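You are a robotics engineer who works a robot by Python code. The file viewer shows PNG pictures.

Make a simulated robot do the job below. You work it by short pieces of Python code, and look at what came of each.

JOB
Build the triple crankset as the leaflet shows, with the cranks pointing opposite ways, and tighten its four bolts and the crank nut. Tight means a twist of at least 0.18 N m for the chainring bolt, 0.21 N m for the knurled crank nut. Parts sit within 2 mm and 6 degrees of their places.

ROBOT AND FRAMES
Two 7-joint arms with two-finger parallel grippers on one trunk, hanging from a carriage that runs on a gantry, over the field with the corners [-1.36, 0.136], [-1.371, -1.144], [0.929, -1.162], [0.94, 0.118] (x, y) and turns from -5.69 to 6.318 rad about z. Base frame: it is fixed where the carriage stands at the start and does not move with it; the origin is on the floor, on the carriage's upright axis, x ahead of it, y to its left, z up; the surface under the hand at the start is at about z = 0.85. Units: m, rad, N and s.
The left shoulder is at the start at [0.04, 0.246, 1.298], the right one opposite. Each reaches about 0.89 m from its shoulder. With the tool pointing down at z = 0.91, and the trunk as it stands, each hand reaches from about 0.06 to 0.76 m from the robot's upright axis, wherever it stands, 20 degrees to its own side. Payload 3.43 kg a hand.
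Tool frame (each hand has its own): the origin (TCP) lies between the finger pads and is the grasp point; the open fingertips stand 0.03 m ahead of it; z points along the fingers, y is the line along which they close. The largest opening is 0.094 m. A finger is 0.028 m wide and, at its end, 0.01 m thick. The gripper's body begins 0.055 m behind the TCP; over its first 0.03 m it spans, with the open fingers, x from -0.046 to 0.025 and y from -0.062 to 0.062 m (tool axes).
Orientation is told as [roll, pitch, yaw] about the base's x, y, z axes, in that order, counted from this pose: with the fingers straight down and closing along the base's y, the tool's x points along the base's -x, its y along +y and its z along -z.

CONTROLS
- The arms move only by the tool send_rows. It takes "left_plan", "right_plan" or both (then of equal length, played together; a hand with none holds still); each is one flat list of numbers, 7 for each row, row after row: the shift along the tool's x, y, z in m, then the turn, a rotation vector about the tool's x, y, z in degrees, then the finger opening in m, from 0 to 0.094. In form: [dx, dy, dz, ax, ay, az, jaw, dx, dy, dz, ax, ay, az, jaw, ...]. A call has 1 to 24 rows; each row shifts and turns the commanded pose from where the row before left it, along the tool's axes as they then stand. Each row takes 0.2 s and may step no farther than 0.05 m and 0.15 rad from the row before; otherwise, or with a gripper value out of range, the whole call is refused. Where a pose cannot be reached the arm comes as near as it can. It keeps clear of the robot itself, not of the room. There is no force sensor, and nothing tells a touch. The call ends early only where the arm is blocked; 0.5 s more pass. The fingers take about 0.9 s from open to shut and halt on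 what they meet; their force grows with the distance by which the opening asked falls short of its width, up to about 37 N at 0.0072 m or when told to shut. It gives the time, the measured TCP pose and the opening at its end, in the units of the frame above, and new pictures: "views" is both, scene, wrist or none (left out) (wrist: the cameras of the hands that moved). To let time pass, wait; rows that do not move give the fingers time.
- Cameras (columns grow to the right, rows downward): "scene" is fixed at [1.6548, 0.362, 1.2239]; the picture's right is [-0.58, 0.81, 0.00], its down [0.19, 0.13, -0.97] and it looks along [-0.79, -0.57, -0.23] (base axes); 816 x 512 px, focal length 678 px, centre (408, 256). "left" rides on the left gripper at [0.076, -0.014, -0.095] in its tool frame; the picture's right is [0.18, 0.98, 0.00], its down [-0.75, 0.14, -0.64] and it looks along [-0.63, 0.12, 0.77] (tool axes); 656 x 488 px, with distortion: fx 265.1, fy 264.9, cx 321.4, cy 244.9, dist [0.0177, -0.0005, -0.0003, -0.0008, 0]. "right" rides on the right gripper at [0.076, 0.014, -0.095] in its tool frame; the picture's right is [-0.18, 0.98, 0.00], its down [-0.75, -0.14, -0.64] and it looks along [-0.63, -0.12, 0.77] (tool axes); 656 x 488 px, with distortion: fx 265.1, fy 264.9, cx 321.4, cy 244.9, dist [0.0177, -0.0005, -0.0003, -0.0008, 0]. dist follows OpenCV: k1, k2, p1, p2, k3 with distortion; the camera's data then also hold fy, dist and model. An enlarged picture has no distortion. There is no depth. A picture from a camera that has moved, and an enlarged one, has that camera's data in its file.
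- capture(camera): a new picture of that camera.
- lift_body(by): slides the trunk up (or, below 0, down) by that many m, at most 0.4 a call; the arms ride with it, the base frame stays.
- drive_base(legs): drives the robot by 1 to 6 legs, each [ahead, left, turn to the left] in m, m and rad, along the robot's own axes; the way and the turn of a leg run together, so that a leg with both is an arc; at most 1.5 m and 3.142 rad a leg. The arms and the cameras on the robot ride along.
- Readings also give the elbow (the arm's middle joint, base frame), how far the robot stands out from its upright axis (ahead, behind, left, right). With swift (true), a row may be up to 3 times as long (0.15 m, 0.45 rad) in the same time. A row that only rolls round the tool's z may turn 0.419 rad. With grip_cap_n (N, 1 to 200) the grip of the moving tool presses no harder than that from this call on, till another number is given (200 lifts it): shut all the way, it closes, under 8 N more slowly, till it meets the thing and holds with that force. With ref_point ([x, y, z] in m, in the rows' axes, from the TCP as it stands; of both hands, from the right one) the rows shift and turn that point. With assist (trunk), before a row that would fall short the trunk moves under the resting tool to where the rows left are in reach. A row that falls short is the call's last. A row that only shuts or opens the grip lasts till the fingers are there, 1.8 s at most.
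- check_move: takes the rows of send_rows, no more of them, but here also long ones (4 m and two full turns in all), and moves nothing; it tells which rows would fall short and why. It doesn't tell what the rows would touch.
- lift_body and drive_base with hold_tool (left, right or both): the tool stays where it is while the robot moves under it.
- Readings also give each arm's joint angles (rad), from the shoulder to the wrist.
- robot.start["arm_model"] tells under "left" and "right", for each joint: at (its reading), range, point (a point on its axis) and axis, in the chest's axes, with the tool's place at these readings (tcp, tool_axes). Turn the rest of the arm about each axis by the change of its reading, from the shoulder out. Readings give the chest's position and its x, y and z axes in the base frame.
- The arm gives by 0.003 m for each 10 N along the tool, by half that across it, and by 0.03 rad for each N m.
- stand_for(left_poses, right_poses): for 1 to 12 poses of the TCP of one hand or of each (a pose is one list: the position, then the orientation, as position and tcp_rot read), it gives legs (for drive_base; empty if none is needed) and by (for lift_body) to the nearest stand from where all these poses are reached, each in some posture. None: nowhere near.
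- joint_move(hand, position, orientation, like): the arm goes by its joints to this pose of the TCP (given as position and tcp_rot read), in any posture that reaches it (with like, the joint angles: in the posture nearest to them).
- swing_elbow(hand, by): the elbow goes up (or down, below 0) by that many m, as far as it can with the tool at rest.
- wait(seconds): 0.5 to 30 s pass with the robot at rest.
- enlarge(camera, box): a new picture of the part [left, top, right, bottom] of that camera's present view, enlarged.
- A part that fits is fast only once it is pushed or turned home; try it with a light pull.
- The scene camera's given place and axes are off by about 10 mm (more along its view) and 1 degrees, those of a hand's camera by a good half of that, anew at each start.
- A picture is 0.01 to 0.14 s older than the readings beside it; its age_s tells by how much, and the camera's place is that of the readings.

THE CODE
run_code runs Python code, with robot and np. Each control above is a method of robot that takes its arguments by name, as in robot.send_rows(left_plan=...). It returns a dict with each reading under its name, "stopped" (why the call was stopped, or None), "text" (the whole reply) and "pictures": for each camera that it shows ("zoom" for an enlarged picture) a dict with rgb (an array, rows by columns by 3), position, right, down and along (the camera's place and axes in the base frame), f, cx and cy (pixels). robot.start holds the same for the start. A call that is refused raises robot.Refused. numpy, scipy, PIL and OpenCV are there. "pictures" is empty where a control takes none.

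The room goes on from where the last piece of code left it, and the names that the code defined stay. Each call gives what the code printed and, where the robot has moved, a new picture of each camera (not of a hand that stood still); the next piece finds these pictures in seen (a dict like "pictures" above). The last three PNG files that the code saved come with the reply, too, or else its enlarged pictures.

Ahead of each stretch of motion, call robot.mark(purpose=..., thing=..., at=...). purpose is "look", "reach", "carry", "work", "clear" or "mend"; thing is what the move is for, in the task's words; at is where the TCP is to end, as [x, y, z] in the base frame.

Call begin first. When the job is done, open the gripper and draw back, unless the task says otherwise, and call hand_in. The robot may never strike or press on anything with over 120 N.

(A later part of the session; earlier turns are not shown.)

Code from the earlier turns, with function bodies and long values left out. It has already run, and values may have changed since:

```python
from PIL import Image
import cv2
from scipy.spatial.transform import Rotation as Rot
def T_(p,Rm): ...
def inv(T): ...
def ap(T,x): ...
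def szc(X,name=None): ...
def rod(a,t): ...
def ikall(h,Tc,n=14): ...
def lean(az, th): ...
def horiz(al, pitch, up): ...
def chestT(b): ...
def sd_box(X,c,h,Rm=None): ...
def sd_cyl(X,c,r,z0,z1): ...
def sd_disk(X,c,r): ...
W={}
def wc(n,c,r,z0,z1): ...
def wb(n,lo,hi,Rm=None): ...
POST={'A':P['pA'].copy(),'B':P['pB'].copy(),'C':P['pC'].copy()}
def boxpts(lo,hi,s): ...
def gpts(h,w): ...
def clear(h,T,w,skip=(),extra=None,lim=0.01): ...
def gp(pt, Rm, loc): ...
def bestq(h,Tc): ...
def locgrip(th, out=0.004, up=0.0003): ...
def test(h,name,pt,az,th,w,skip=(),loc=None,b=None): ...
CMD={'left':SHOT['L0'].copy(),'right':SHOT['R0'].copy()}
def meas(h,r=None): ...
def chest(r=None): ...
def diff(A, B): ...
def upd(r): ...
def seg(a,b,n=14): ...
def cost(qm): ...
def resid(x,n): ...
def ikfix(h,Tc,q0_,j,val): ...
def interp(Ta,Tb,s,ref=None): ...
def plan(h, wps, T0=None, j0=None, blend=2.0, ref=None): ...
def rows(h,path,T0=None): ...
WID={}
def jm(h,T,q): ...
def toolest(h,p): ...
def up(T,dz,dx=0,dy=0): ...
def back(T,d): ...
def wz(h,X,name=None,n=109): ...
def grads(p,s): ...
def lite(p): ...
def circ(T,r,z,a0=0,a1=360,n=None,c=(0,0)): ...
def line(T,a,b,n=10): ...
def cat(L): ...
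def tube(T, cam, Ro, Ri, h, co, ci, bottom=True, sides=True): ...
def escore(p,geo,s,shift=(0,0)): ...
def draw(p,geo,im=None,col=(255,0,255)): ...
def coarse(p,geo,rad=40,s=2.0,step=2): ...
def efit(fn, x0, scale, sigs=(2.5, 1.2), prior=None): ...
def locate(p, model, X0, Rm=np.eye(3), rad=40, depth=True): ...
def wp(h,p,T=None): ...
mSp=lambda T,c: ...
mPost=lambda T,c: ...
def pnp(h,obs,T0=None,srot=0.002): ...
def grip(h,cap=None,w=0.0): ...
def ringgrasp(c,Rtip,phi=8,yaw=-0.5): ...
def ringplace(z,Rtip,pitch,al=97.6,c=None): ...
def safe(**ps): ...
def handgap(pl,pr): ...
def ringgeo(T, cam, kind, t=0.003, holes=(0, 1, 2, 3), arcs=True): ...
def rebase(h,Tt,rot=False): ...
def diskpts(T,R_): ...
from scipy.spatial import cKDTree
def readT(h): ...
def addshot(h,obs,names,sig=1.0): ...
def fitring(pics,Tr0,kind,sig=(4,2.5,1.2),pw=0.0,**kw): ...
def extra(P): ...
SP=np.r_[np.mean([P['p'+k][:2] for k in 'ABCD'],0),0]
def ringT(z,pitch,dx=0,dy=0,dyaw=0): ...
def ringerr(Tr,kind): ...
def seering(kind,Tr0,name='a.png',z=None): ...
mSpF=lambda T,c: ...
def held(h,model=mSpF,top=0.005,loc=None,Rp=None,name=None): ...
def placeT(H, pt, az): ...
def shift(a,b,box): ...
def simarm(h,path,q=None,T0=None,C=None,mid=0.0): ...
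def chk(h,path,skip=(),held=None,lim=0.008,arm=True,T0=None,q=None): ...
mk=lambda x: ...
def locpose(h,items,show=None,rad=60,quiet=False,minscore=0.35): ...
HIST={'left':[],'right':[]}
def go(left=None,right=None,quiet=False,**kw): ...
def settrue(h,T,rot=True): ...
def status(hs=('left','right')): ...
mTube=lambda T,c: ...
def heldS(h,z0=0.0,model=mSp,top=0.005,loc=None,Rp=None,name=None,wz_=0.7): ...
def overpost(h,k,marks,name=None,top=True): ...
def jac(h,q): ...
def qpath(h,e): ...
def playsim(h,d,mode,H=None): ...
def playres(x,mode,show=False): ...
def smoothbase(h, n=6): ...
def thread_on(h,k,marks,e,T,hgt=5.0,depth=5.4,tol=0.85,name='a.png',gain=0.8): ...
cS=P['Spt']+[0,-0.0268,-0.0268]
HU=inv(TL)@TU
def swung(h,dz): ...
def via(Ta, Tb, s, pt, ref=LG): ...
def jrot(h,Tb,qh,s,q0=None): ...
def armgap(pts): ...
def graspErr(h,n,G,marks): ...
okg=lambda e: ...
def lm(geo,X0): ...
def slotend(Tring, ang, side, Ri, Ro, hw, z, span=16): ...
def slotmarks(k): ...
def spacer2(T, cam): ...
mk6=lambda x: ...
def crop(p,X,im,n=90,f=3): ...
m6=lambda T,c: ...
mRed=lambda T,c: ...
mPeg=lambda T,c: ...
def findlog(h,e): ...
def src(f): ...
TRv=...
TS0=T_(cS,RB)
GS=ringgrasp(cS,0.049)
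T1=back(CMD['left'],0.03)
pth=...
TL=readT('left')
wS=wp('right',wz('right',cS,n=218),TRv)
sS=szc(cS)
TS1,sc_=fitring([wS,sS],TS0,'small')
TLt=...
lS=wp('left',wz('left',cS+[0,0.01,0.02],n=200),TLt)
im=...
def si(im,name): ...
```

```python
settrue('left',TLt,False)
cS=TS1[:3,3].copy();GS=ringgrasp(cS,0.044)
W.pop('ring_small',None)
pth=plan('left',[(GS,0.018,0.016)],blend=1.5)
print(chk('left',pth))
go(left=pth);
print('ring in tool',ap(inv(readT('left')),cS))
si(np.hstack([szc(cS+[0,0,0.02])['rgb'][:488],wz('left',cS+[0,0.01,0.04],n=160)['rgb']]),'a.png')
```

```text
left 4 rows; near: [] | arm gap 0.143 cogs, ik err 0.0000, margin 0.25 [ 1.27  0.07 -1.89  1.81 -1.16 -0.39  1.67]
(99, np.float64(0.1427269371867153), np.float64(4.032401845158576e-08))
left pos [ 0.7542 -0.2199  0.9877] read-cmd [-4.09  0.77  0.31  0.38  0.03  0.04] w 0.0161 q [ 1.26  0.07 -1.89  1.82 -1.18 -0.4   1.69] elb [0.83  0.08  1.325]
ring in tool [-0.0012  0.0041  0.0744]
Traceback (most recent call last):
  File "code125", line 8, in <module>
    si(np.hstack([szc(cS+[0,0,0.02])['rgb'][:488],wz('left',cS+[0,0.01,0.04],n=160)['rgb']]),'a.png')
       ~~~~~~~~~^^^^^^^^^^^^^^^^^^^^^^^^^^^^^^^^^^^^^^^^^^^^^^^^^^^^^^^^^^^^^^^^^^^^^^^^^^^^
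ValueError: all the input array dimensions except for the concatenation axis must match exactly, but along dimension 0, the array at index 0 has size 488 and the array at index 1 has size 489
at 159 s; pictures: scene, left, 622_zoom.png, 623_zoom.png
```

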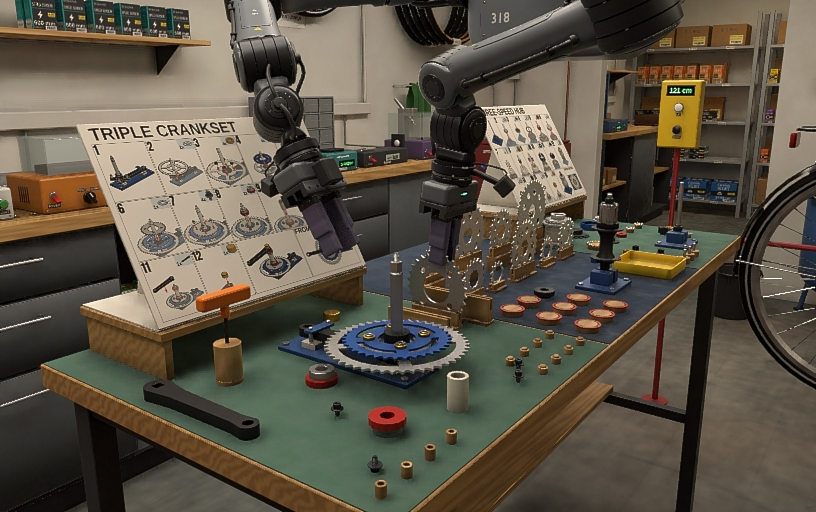

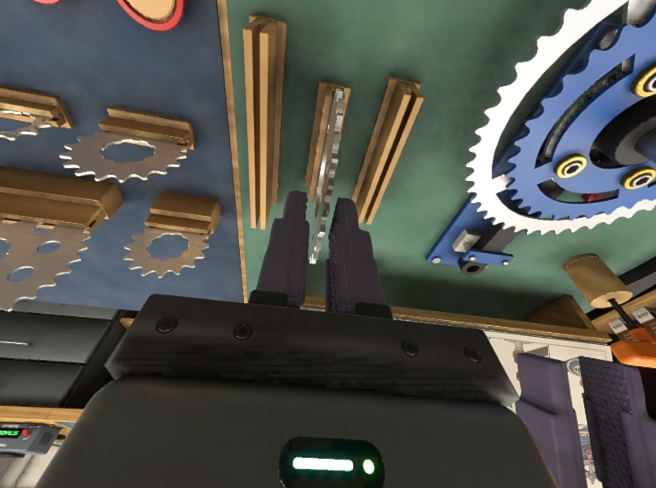

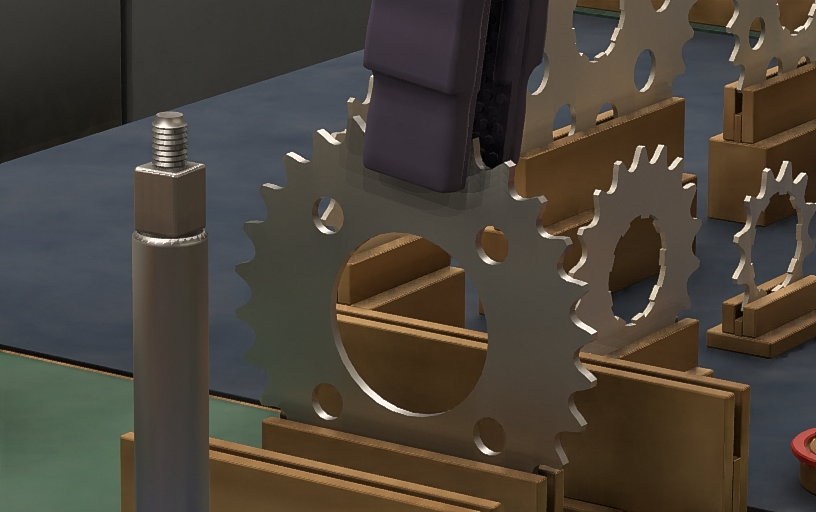

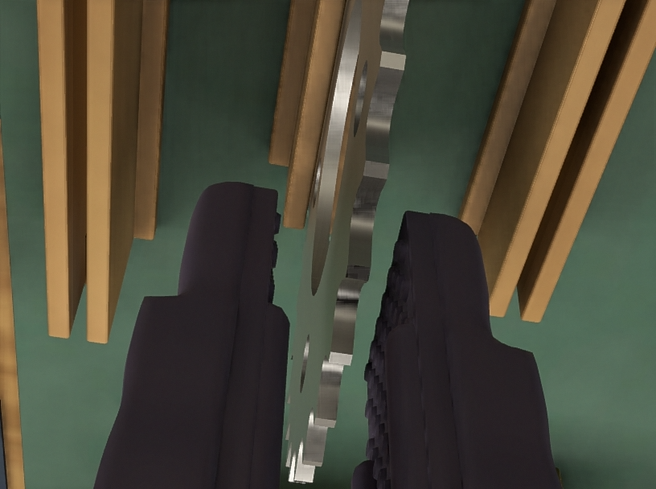

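```python
def hs_(ims,h=488):
    return np.hstack([im if im.shape[0]==h else cv2.resize(im,(int(round(im.shape[1]*h/im.shape[0])),h),interpolation=cv2.INTER_AREA) for im in ims])
TLt,obs=locpose('left',[('pC',POST['C'],mPost),('pD',POST['D'],mPost),('pA',POST['A'],mPost)]+slotmarks('D'),None,rad=50)
print('ring in tool',ap(inv(TLt),cS))
settrue('left',TLt,False)
G1=T_(0.85*GS[:3,3]+0.15*CMD['left'][:3,3],GS[:3,:3])
go(left=[(G1,0.012),(G1,0.0)],grip_cap_n=200)
WID['left']=0.003
print('ring in tool',ap(inv(readT('left')),cS))
si(hs_([szc(cS+[0,0,0.02])['rgb'],wz('left',cS+[0,0.01,0.04],n=160)['rgb']]),'a.png')
```

```text
pD [0.6 0.  0.1] 0.88;  pA [ 0.5  0.1 -0. ] 0.85;  slot [0.7 0.  0.1] 0.96;  slot [0.6 0.1 0. ] 1.0;  slot [0.5 0.1 0. ] 0.98;  slot [ 0.5 -0.1  0.2] 0.97;res [0.05 0.07 0.04 0.06 0.02 0.02] true-cmd [-3.14  0.58  0.52  0.39 -0.01  0.01] true-read [ 0.95 -0.19  0.21]
ring in tool [-0.001   0.0031  0.0746]
left pos [ 0.7572 -0.2198  0.9863] read-cmd [-0.78  0.48 -0.99  0.38  0.06  0.04] w 0.0025 q [ 1.26  0.07 -1.89  1.81 -1.17 -0.4   1.68] elb [0.83  0.08  1.325]
ring in tool [-0.0012  0.0013  0.0732]
at 159 s; pictures: scene, left, a.png
```

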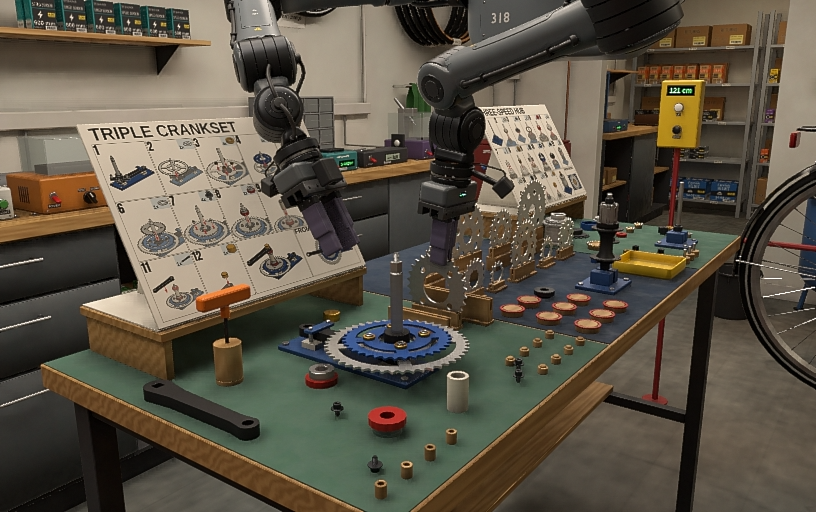

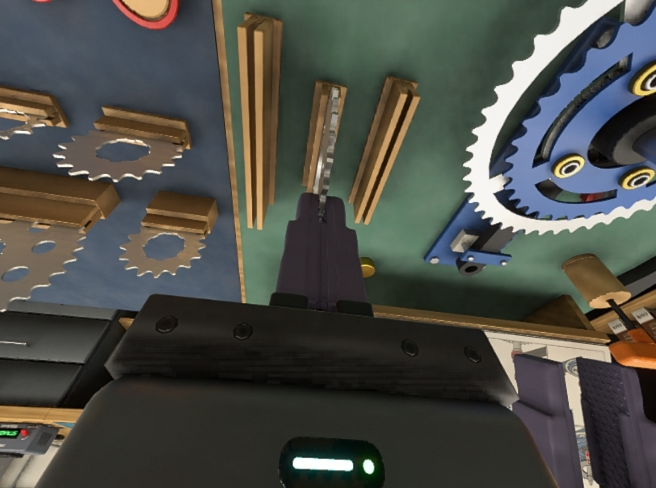

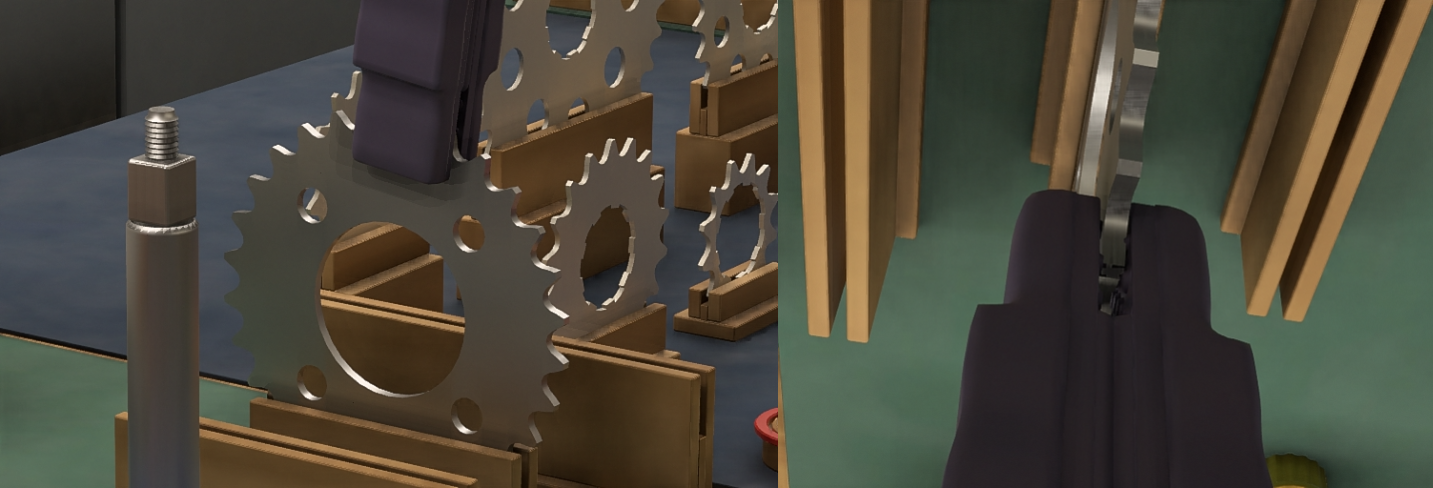

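```python
TLt,obs=locpose('left',[('pC',POST['C'],mPost),('pD',POST['D'],mPost),('pA',POST['A'],mPost)]+slotmarks('D'),None,rad=50,quiet=True)
TS2,sc_=fitring([wp('right',wz('right',cS,n=218),TRv),szc(cS)],TS1,'small');print(sc_,diff(TS1,TS2))
settrue('left',TLt,False)
HSm=inv(TLt)@TS2;print(HSm.round(4))
HSm=T_([HSm[0,3],0,HSm[2,3]],HU[:3,:3])
HELD=diskpts(HSm,0.058)
for i,e_ in enumerate(HIST['left']):
    if len(e_['path'])>14:print(i,len(e_['path']),e_['path'][0][0][:3,3].round(3),e_['path'][-1][0][:3,3].round(3),np.round(e_['q'],2))
Tp=ringT(1.045,5.7)@inv(HSm)
T1=up(CMD['left'],0.045)
Tm=interp(T1,Tp,0.5,HSm[:3,3]);Tm=up(Tm,0.04,-0.005,0.01)
pth=plan('left',[(T1,0.02),(Tm,0.04),(Tp,0.04)],ref=HSm[:3,3])
print(chk('left',pth,held=HELD,skip=('rack_small','rackb_small'),lim=0.02),safe(left=pth))
RP=cKDTree(ap(TRv,np.vstack(list(gpts('right',0.034).values()))))
print(min(RP.query(ap(T,np.vstack([HELD]+list(gpts('left',0.003).values()))))[0].min() for T,j in pth))
print(np.array([ap(T,HSm[:3,3]) for T,j in pth]).round(3))
```

```text
res [0.05 0.05 0.01 0.05 0.04 0.01] true-cmd [ 0.21  0.07 -0.59  0.38  0.    0.03] true-read [ 0.99 -0.41  0.4 ]
1.2454929999749877 [ 0.02 -0.01  0.03  0.    0.08 -0.03]
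[[ 0.9912 -0.1326  0.0015 -0.0007]
 [-0.0009  0.0046  1.      0.0003]
 [-0.1326 -0.9912  0.0045  0.0735]
 [ 0.      0.      0.      1.    ]]
7 21 [ 0.92  -0.136  0.941] [0.975 0.007 0.902] [ 1.33  0.57 -2.16  1.37 -0.47  0.15  1.02]
10 16 [0.977 0.008 0.889] [ 0.979 -0.138  0.951] [ 1.41  0.07 -2.26  1.   -0.7   0.59  0.48]
14 16 [ 0.977 -0.138  0.936] [ 0.804 -0.214  1.048] [ 1.54  0.07 -1.95  1.85 -1.07 -0.16  1.74]
16 22 [ 0.803 -0.217  1.019] [ 0.936 -0.082  1.054] [ 0.72  0.81 -1.39  1.52 -0.13  0.72  2.31]
26 17 [ 0.769 -0.056  0.888] [ 0.977 -0.138  0.951] [ 1.28  0.08 -1.93  0.86 -1.04  0.43  0.15]
35 19 [ 0.64  -0.108  0.888] [ 0.796 -0.117  0.884] [ 1.02  0.22 -1.83  1.53 -1.23 -0.51  1.66]
left 19 rows; near: [(8.7, 0, 'held', 'table')] | arm gap 0.147 cogs, ik err 0.0000, margin 0.24 [ 0.6   0.76 -1.17  1.51 -0.36  0.66  2.18]
(8.7, np.float64(0.1467553689124089), np.float64(7.411739990286156e-08)) True
0.03381908331579378
[[ 0.758 -0.231  0.92 ]
 [ 0.758 -0.231  0.934]
 [ 0.759 -0.23   0.953]
 [ 0.767 -0.227  0.967]
 [ 0.779 -0.221  0.978]
 [ 0.792 -0.216  0.99 ]
 [ 0.804 -0.21   1.001]
 [ 0.817 -0.205  1.012]
 [ 0.829 -0.199  1.023]
 [ 0.842 -0.193  1.034]
 [ 0.855 -0.189  1.041]
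 [ 0.869 -0.186  1.043]
 [ 0.883 -0.183  1.043]
 [ 0.896 -0.18   1.043]
 [ 0.91  -0.177  1.044]
 [ 0.924 -0.174  1.044]
 [ 0.938 -0.171  1.045]
 [ 0.949 -0.168  1.045]
 [ 0.953 -0.168  1.045]]
at 159 s; pictures: scene, 640_zoom.png, 641_zoom.png, 642_zoom.png
```

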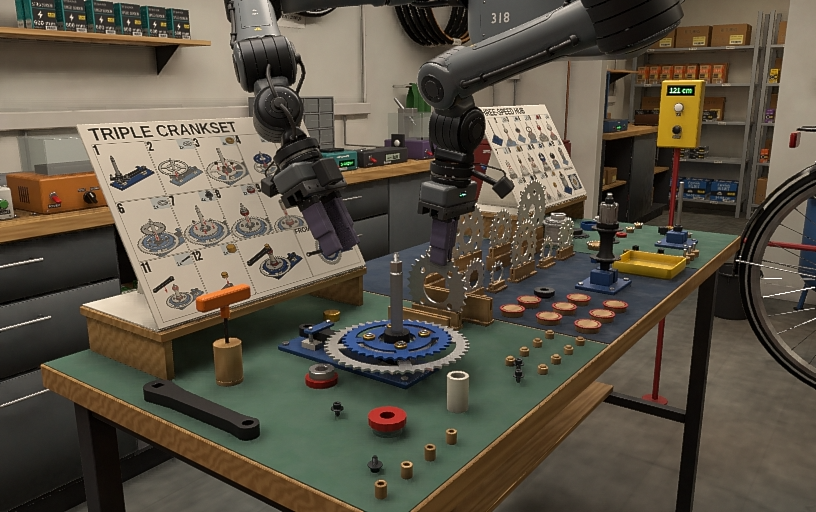

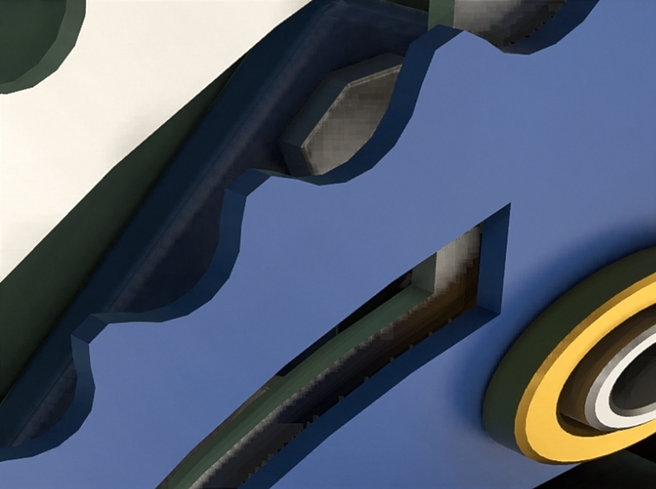

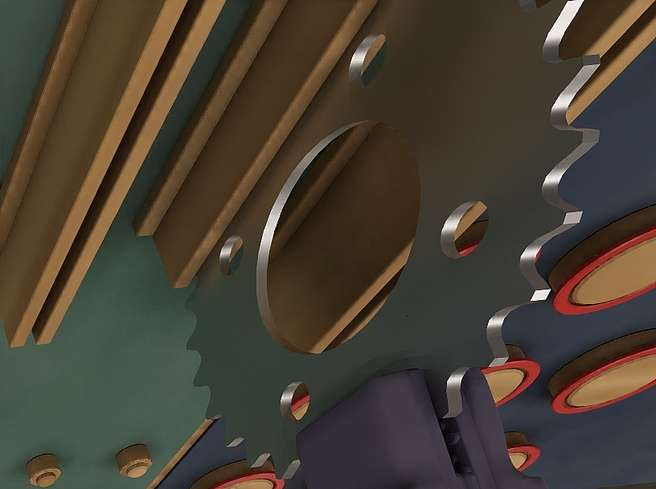

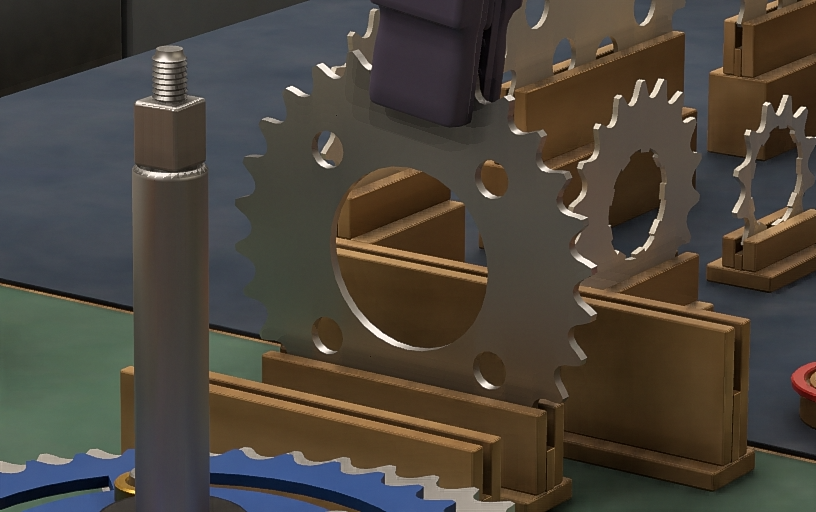

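```python
HSm=T_([-0.0007,0,0.0735],Rot.from_euler('y',0).as_matrix()@np.array([[0.9912,-0.1326,0],[0,0,1],[-0.1326,-0.9912,0]]))
u_,_,v_=np.linalg.svd(HSm[:3,:3]);HSm[:3,:3]=u_@v_
Tp=ringT(1.045,5.7)@inv(HSm);Tdn=ringT(0.922,5.7)@inv(HSm)
pth=plan('left',[(T1,0.02),(Tm,0.04),(Tp,0.03),(Tdn,0.028)],ref=HSm[:3,3])
r_=chk('left',pth,held=HELD,skip=('rack_small','rackb_small'),lim=0.013);print(r_)
robot.mark(purpose='carry',thing='small chainring',at=[float(v) for v in Tdn[:3,3]])
if r_[0]>5:
    go(left=pth)
    Tr=seering('small',readT('left')@HSm,'a.png')
```

```text
left 24 rows; near: [(8.5, 0, 'held', 'table'), (10.4, 23, 'fing', 'blueon'), (10.6, 23, 'held', 'postA'), (10.6, 23, 'held', 'postD'), (12.6, 23, 'held', 'hub')] | arm gap 0.051 table, ik err 0.0000, margin 0.24 [ 0.61  0.52 -1.31  1.02 -0.32  0.91  2.01]
(8.5, np.float64(0.0508707942200614), np.float64(3.6080508466319423e-08))
left pos [ 0.9415 -0.0962  0.9287] read-cmd [-0.96 -0.87 -0.63  0.39 -0.29  0.  ] w 0.0024 q [ 0.6   0.52 -1.3   1.02 -0.35  0.9   1.98] elb [0.69  0.231 1.188]
score 1.5 vs expected [ 1.75 -0.28 -0.27  0.07  0.   -0.01]
hole underside - post top (mm) {'A': [0.91, -0.85, 8.23], 'B': [0.89, -1.04, 13.98], 'C': [0.76, -1.03, 13.68], 'D': [0.78, -0.84, 7.98]} rot [ 6.16 -0.33  0.01]
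at 164 s; pictures: scene, left, a.png
```

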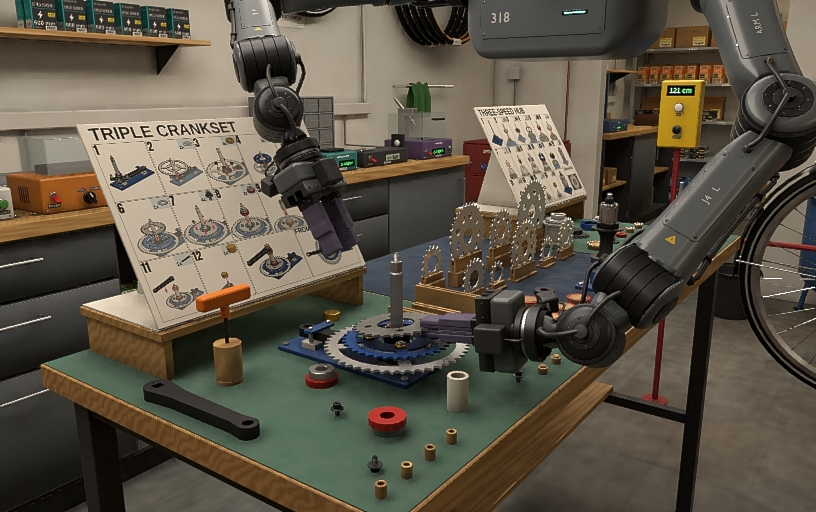

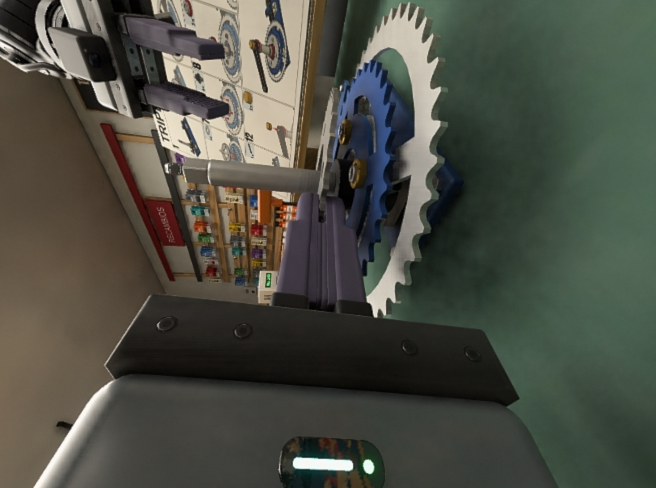

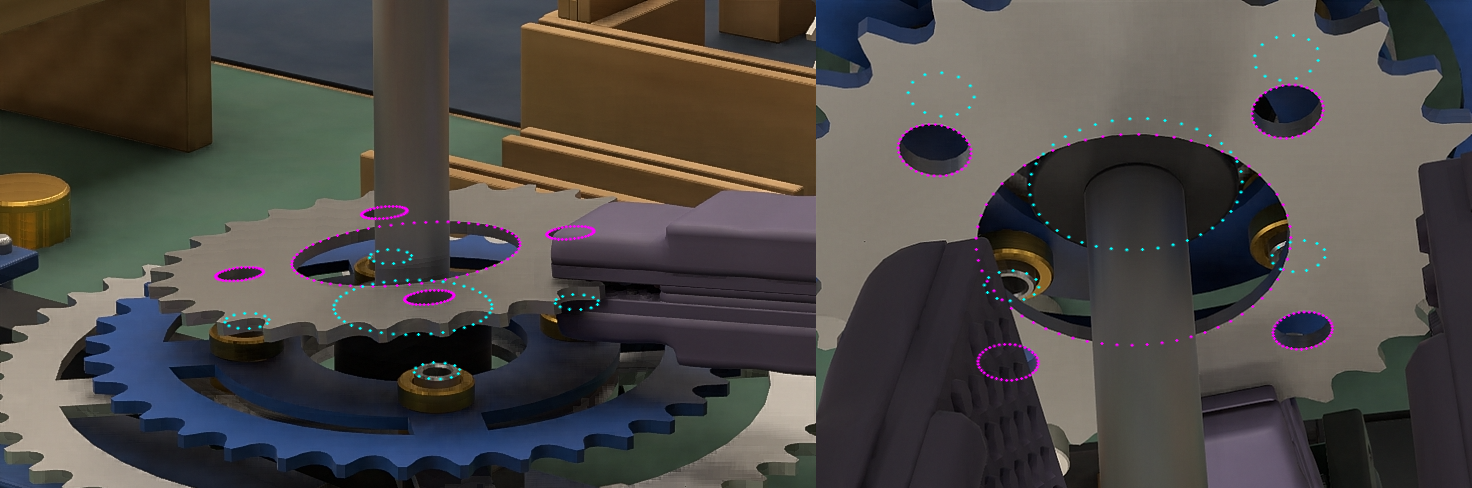

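```python
def holeerr(Tr):
    hs=np.array([ap(Tr,[0.038*np.cos(a_),0.038*np.sin(a_),0.0015]) for a_ in np.radians([45,135,225,315])])
    return {k:(hs[np.argmin(np.linalg.norm(hs[:,:2]-POST[k][:2],axis=1))]-POST[k]) for k in 'ABCD'}
he=holeerr(Tr);eAD=(he['A']+he['D'])/2
T1=up(CMD['left'],-eAD[2]-0.0008,-eAD[0],-eAD[1])
go(left=plan('left',[(up(T1,0.003),0.004),(T1,0.002)],blend=1))
Tr=seering('small',up(Tr,-eAD[2]-0.0008,-eAD[0],-eAD[1]),'a.png')
si(hs_([wz('right',POST['A'],n=60)['rgb'],wz('right',POST['D'],n=60)['rgb']]),'b.png')
si(wz('left',[SP[0],SP[1]+0.03,0.908],n=130)['rgb'],'c.png')
```

```text
left pos [ 0.9424 -0.0943  0.92  ] read-cmd [-0.03  0.25 -0.51  0.44 -0.19 -0.01] w 0.0024 q [ 0.6   0.5  -1.31  0.97 -0.35  0.92  1.97] elb [0.692 0.222 1.184]
score 1.53 vs expected [ 0.46  1.22  0.88 -0.29  0.06 -0.02]
hole underside - post top (mm) {'A': [0.51, 1.18, 0.31], 'B': [0.51, 1.02, 5.79], 'C': [0.39, 1.05, 5.54], 'D': [0.38, 1.21, 0.12]} rot [ 5.87 -0.27 -0.02]
at 166 s; pictures: scene, left, a.png, b.png, c.png
```

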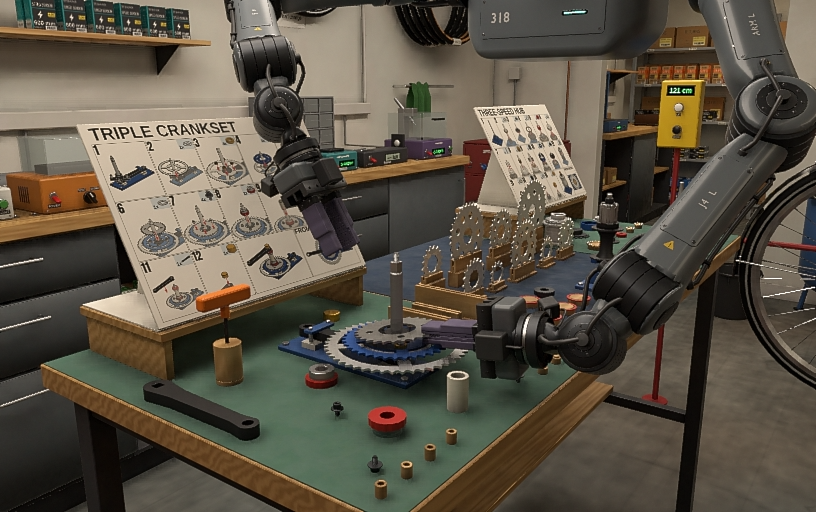

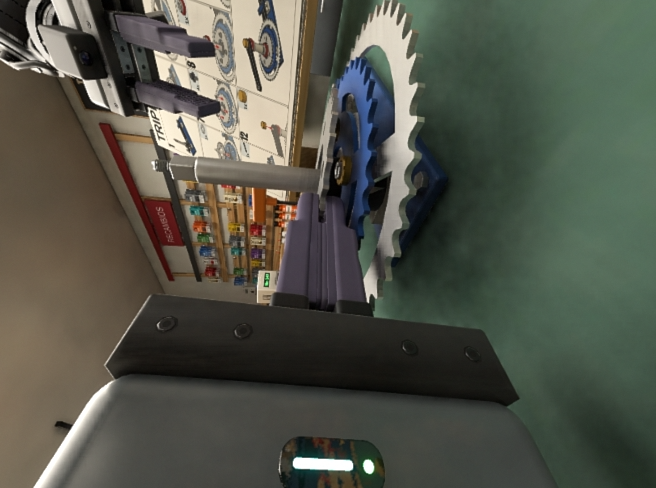

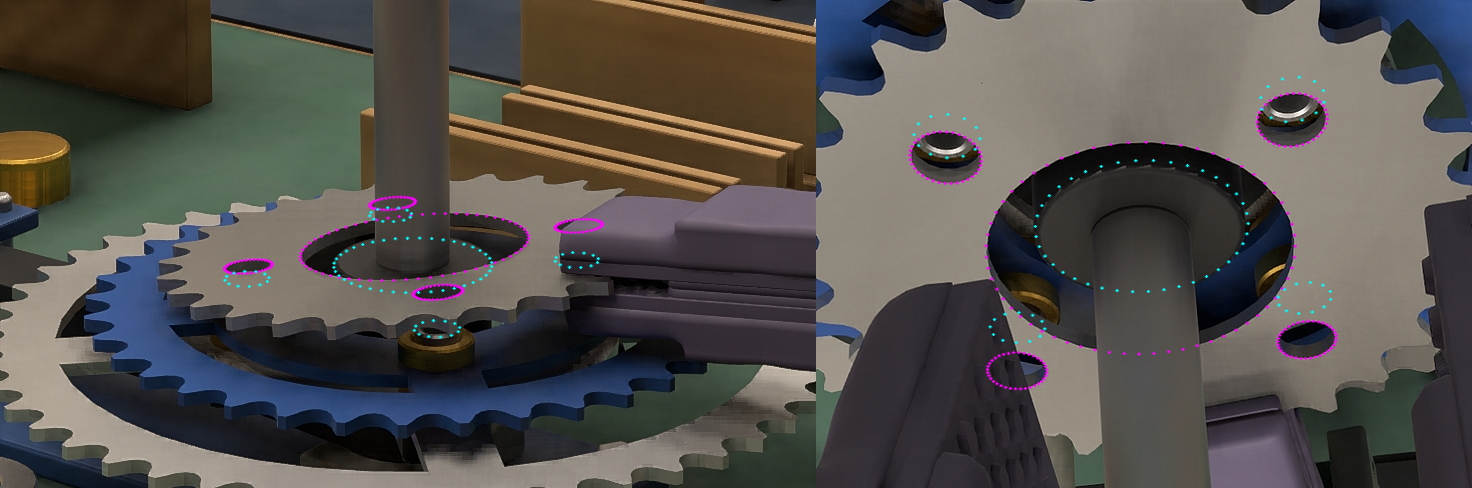

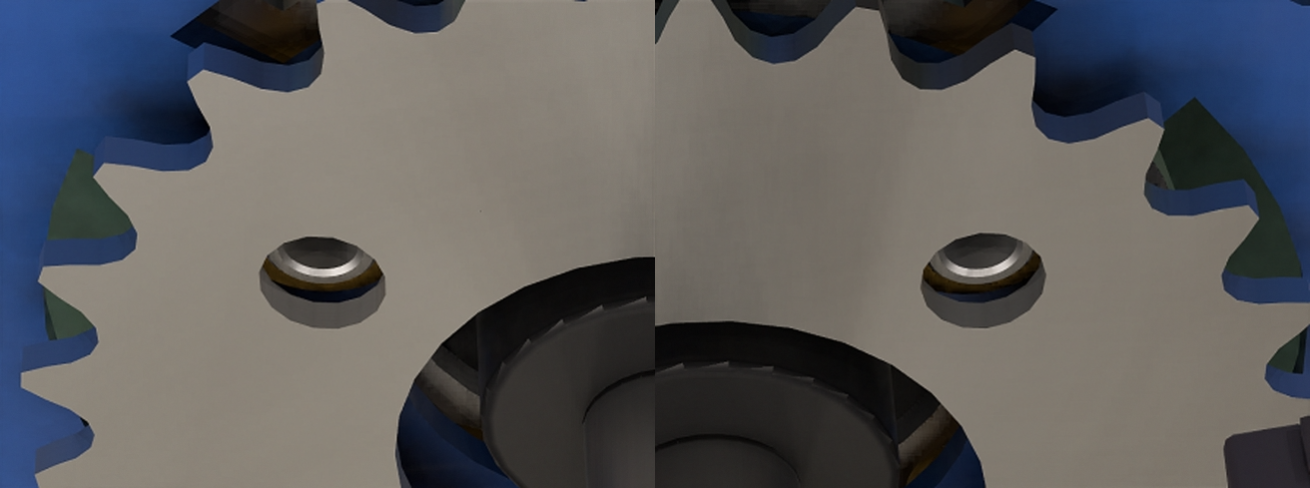

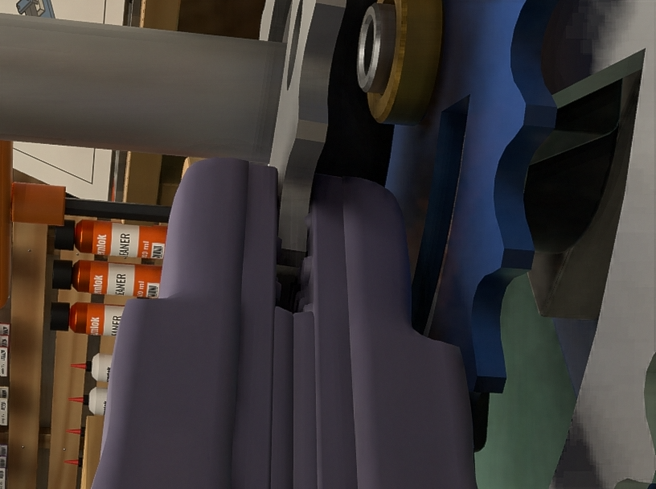

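```python
T1=up(CMD['left'],-0.0003,-0.0003,-0.0011)
go(left=plan('left',[(T1,0.001)],blend=1))
Tr=seering('small',up(Tr,-0.0008,-0.0003,-0.0011),'a.png')
si(hs_([wz('right',POST['A'],n=60)['rgb'],wz('right',POST['D'],n=60)['rgb']]),'b.png')
si(wz('left',[SP[0],SP[1]+0.05,0.908],n=130)['rgb'],'c.png')
```

```text
left pos [ 0.9409 -0.0942  0.92  ] read-cmd [-0.83  1.09 -0.26  0.45 -0.17  0.07] w 0.0024 q [ 0.6   0.5  -1.3   0.98 -0.35  0.92  1.97] elb [0.691 0.223 1.187]
score 1.51 vs expected [-0.43  0.45  0.3   0.21 -0.05  0.07]
hole underside - post top (mm) {'A': [-0.18, 0.58, -0.27], 'B': [-0.24, 0.4, 5.41], 'C': [-0.37, 0.37, 5.11], 'D': [-0.31, 0.55, -0.51]} rot [ 6.08 -0.32  0.05]
at 167 s; pictures: scene, a.png, b.png, c.png
```

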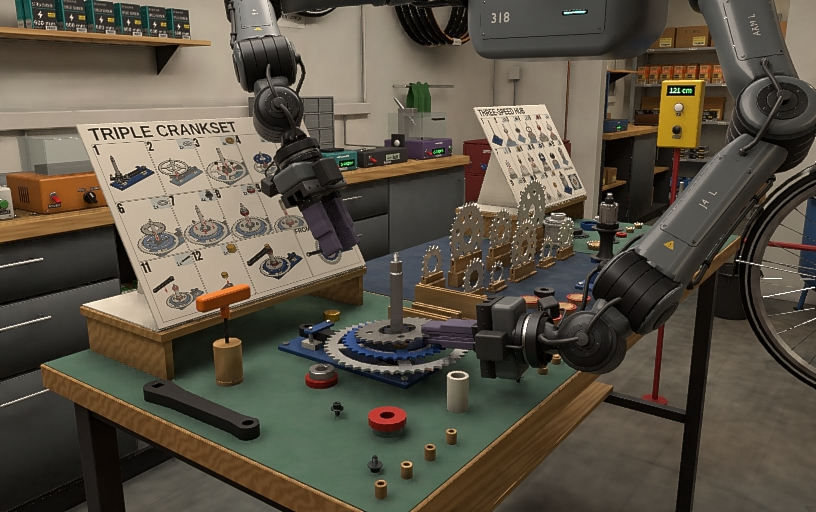

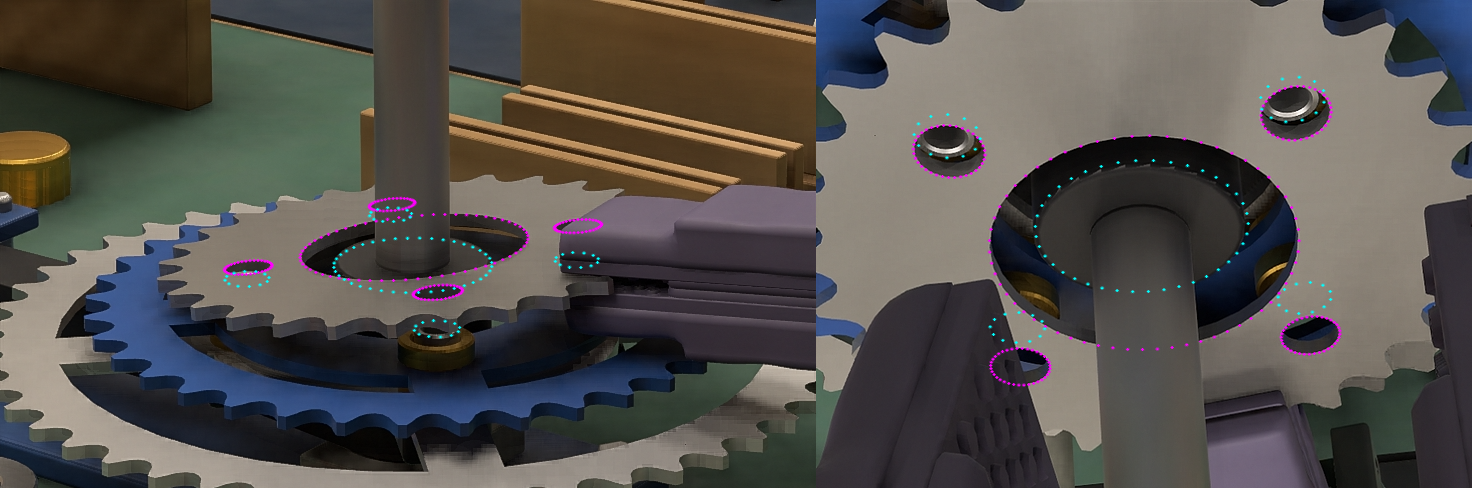

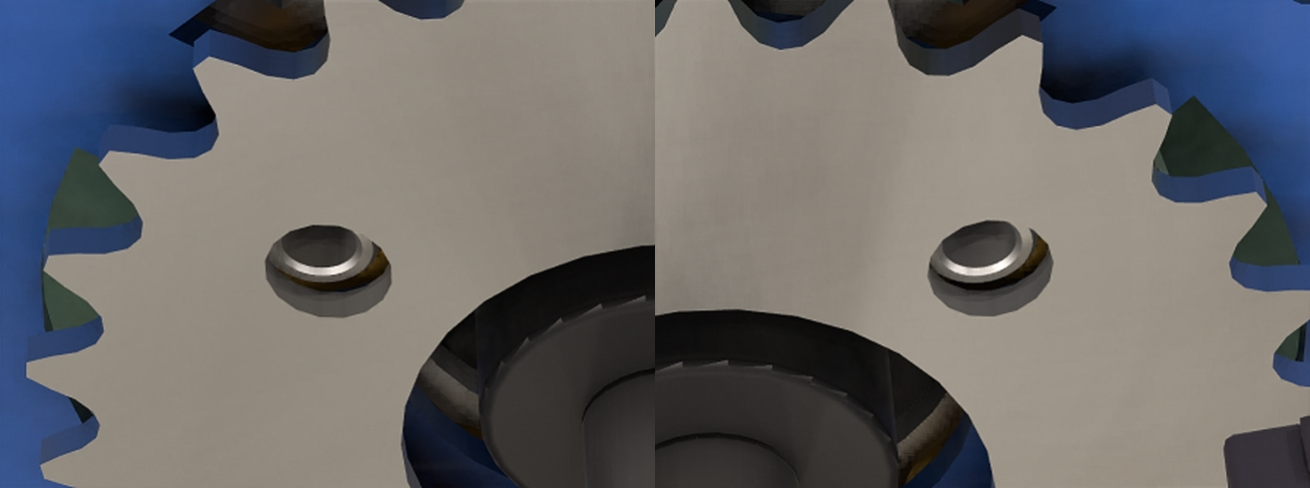

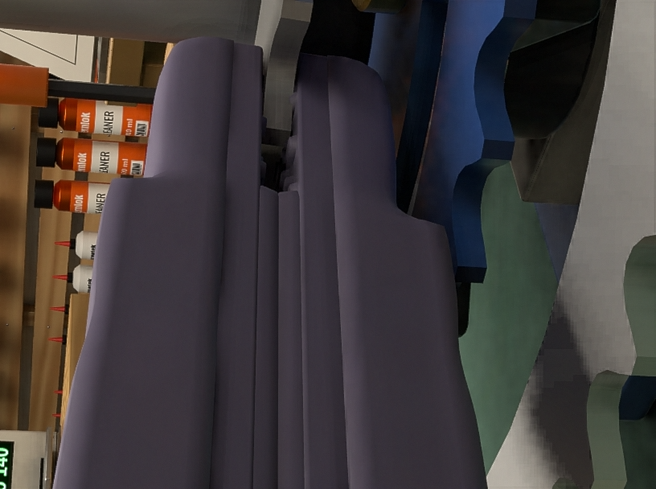

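```python
T1=up(CMD['left'],-0.0002,0.0001,-0.0003)
go(left=[(T1,0.0),(T1,0.0),(T1,0.0062)])
Tr=seering('small',up(Tr,-0.0008,0,-0.0003),'a.png')
si(hs_([wz('right',POST['A'],n=60)['rgb'],wz('right',POST['D'],n=60)['rgb']]),'b.png')
si(wz('left',[SP[0],SP[1]+0.05,0.908],n=130)['rgb'],'c.png')
```

```text
left pos [ 0.942  -0.0948  0.9186] read-cmd [-0.29  1.45 -0.24  0.48 -0.19  0.07] w 0.0065 q [ 0.6   0.51 -1.3   0.98 -0.35  0.92  1.97] elb [0.691 0.222 1.185]
score 1.45 vs expected [ 0.33 -0.27  0.18 -0.29  0.15  0.12]
hole underside - post top (mm) {'A': [0.19, 0.04, -0.83], 'B': [0.03, -0.11, 4.57], 'C': [-0.1, -0.25, 4.42], 'D': [0.06, -0.11, -0.92]} rot [ 5.79 -0.16  0.16]
at 168 s; pictures: scene, left, a.png, b.png, c.png
```

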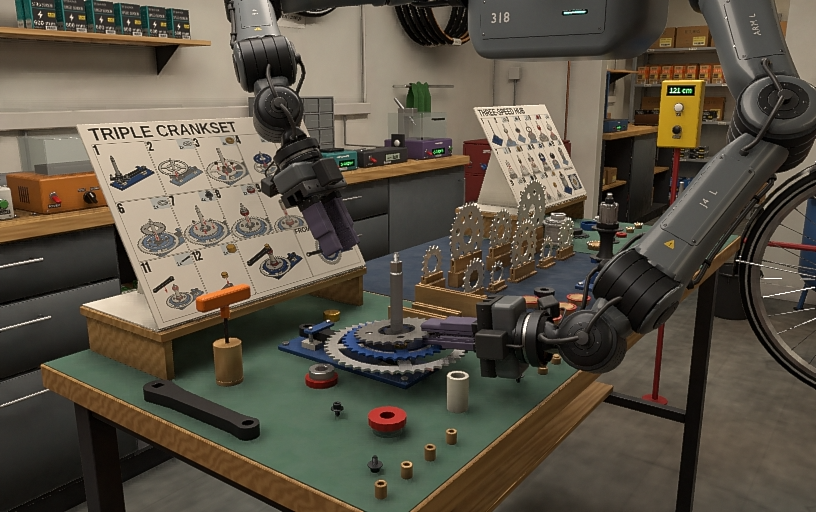

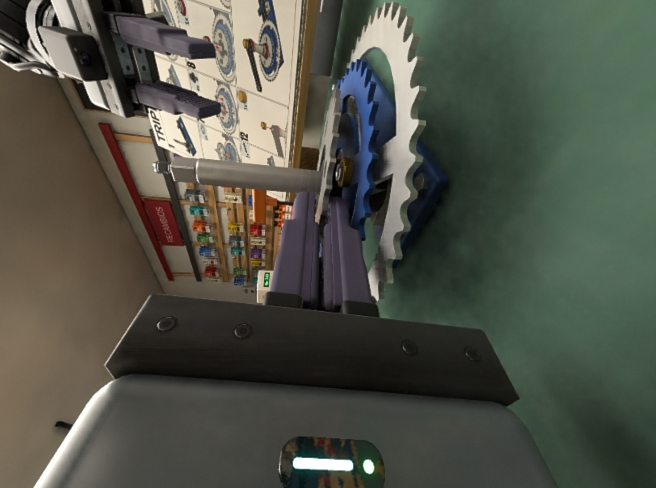

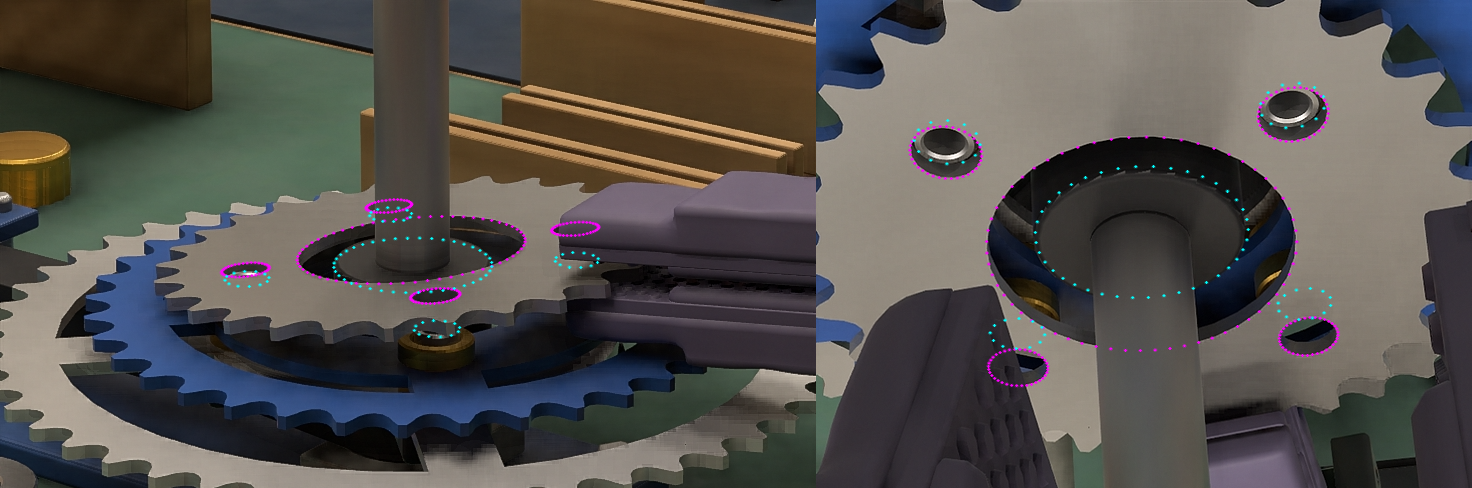

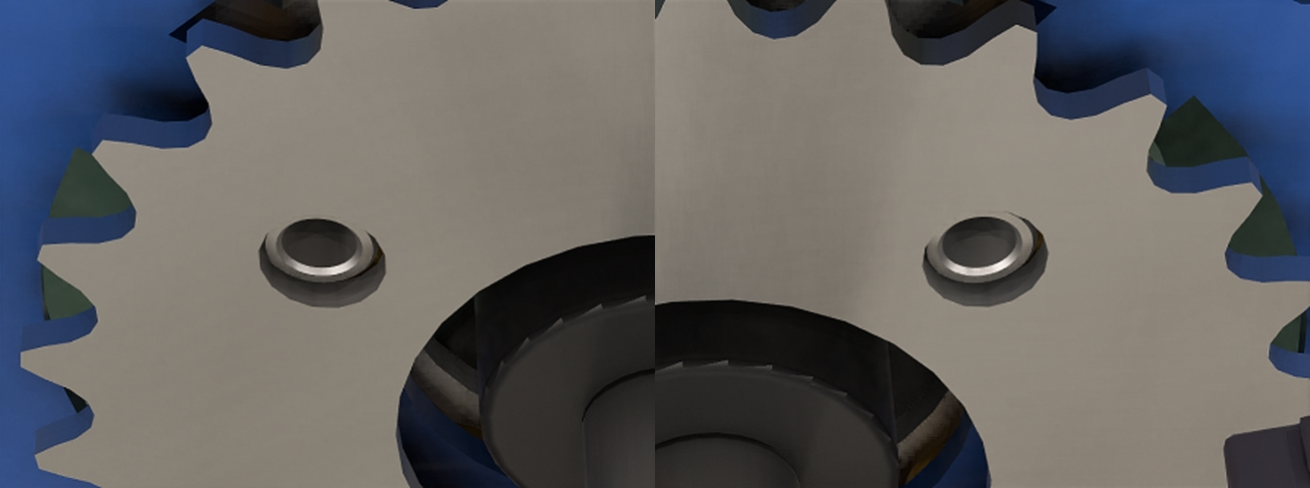

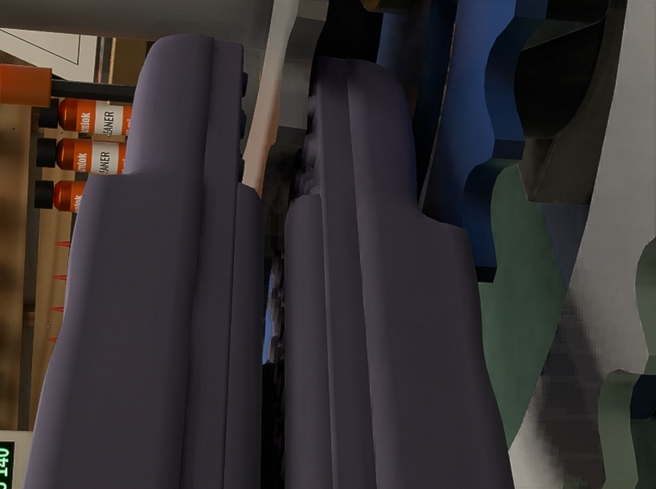

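```python
T1=up(CMD['left'],0.0008,0,0.021)
robot.mark(purpose='clear',thing='small chainring',at=[float(v) for v in T1[:3,3]])
go(left=plan('left',[(T1,0.0035)],blend=1.5));WID['left']=0
Tr=seering('small',ringT(0.9079,0),'a.png')
si(hs_([wz('right',POST['C'],n=60)['rgb'],wz('right',POST['D'],n=60)['rgb']]),'b.png')
si(wz('left',[SP[0],SP[1]+0.02,0.908],n=130)['rgb'],'c.png')
```

```text
left pos [ 0.941  -0.0732  0.9213] read-cmd [-0.56  1.16  0.6   0.45 -0.2   0.06] w 0.0065 q [ 0.6   0.54 -1.3   0.98 -0.36  0.95  1.96] elb [0.688 0.234 1.189]
score 1.56 vs expected [ 0.39  0.48 -0.05 -0.12 -0.06  0.02]
hole underside - post top (mm) {'A': [0.47, 0.42, -1.75], 'B': [0.45, 0.54, -1.88], 'C': [0.32, 0.53, -1.97], 'D': [0.34, 0.4, -1.79]} rot [-0.12 -0.06  0.02]
at 170 s; pictures: scene, left, a.png, b.png, c.png
```

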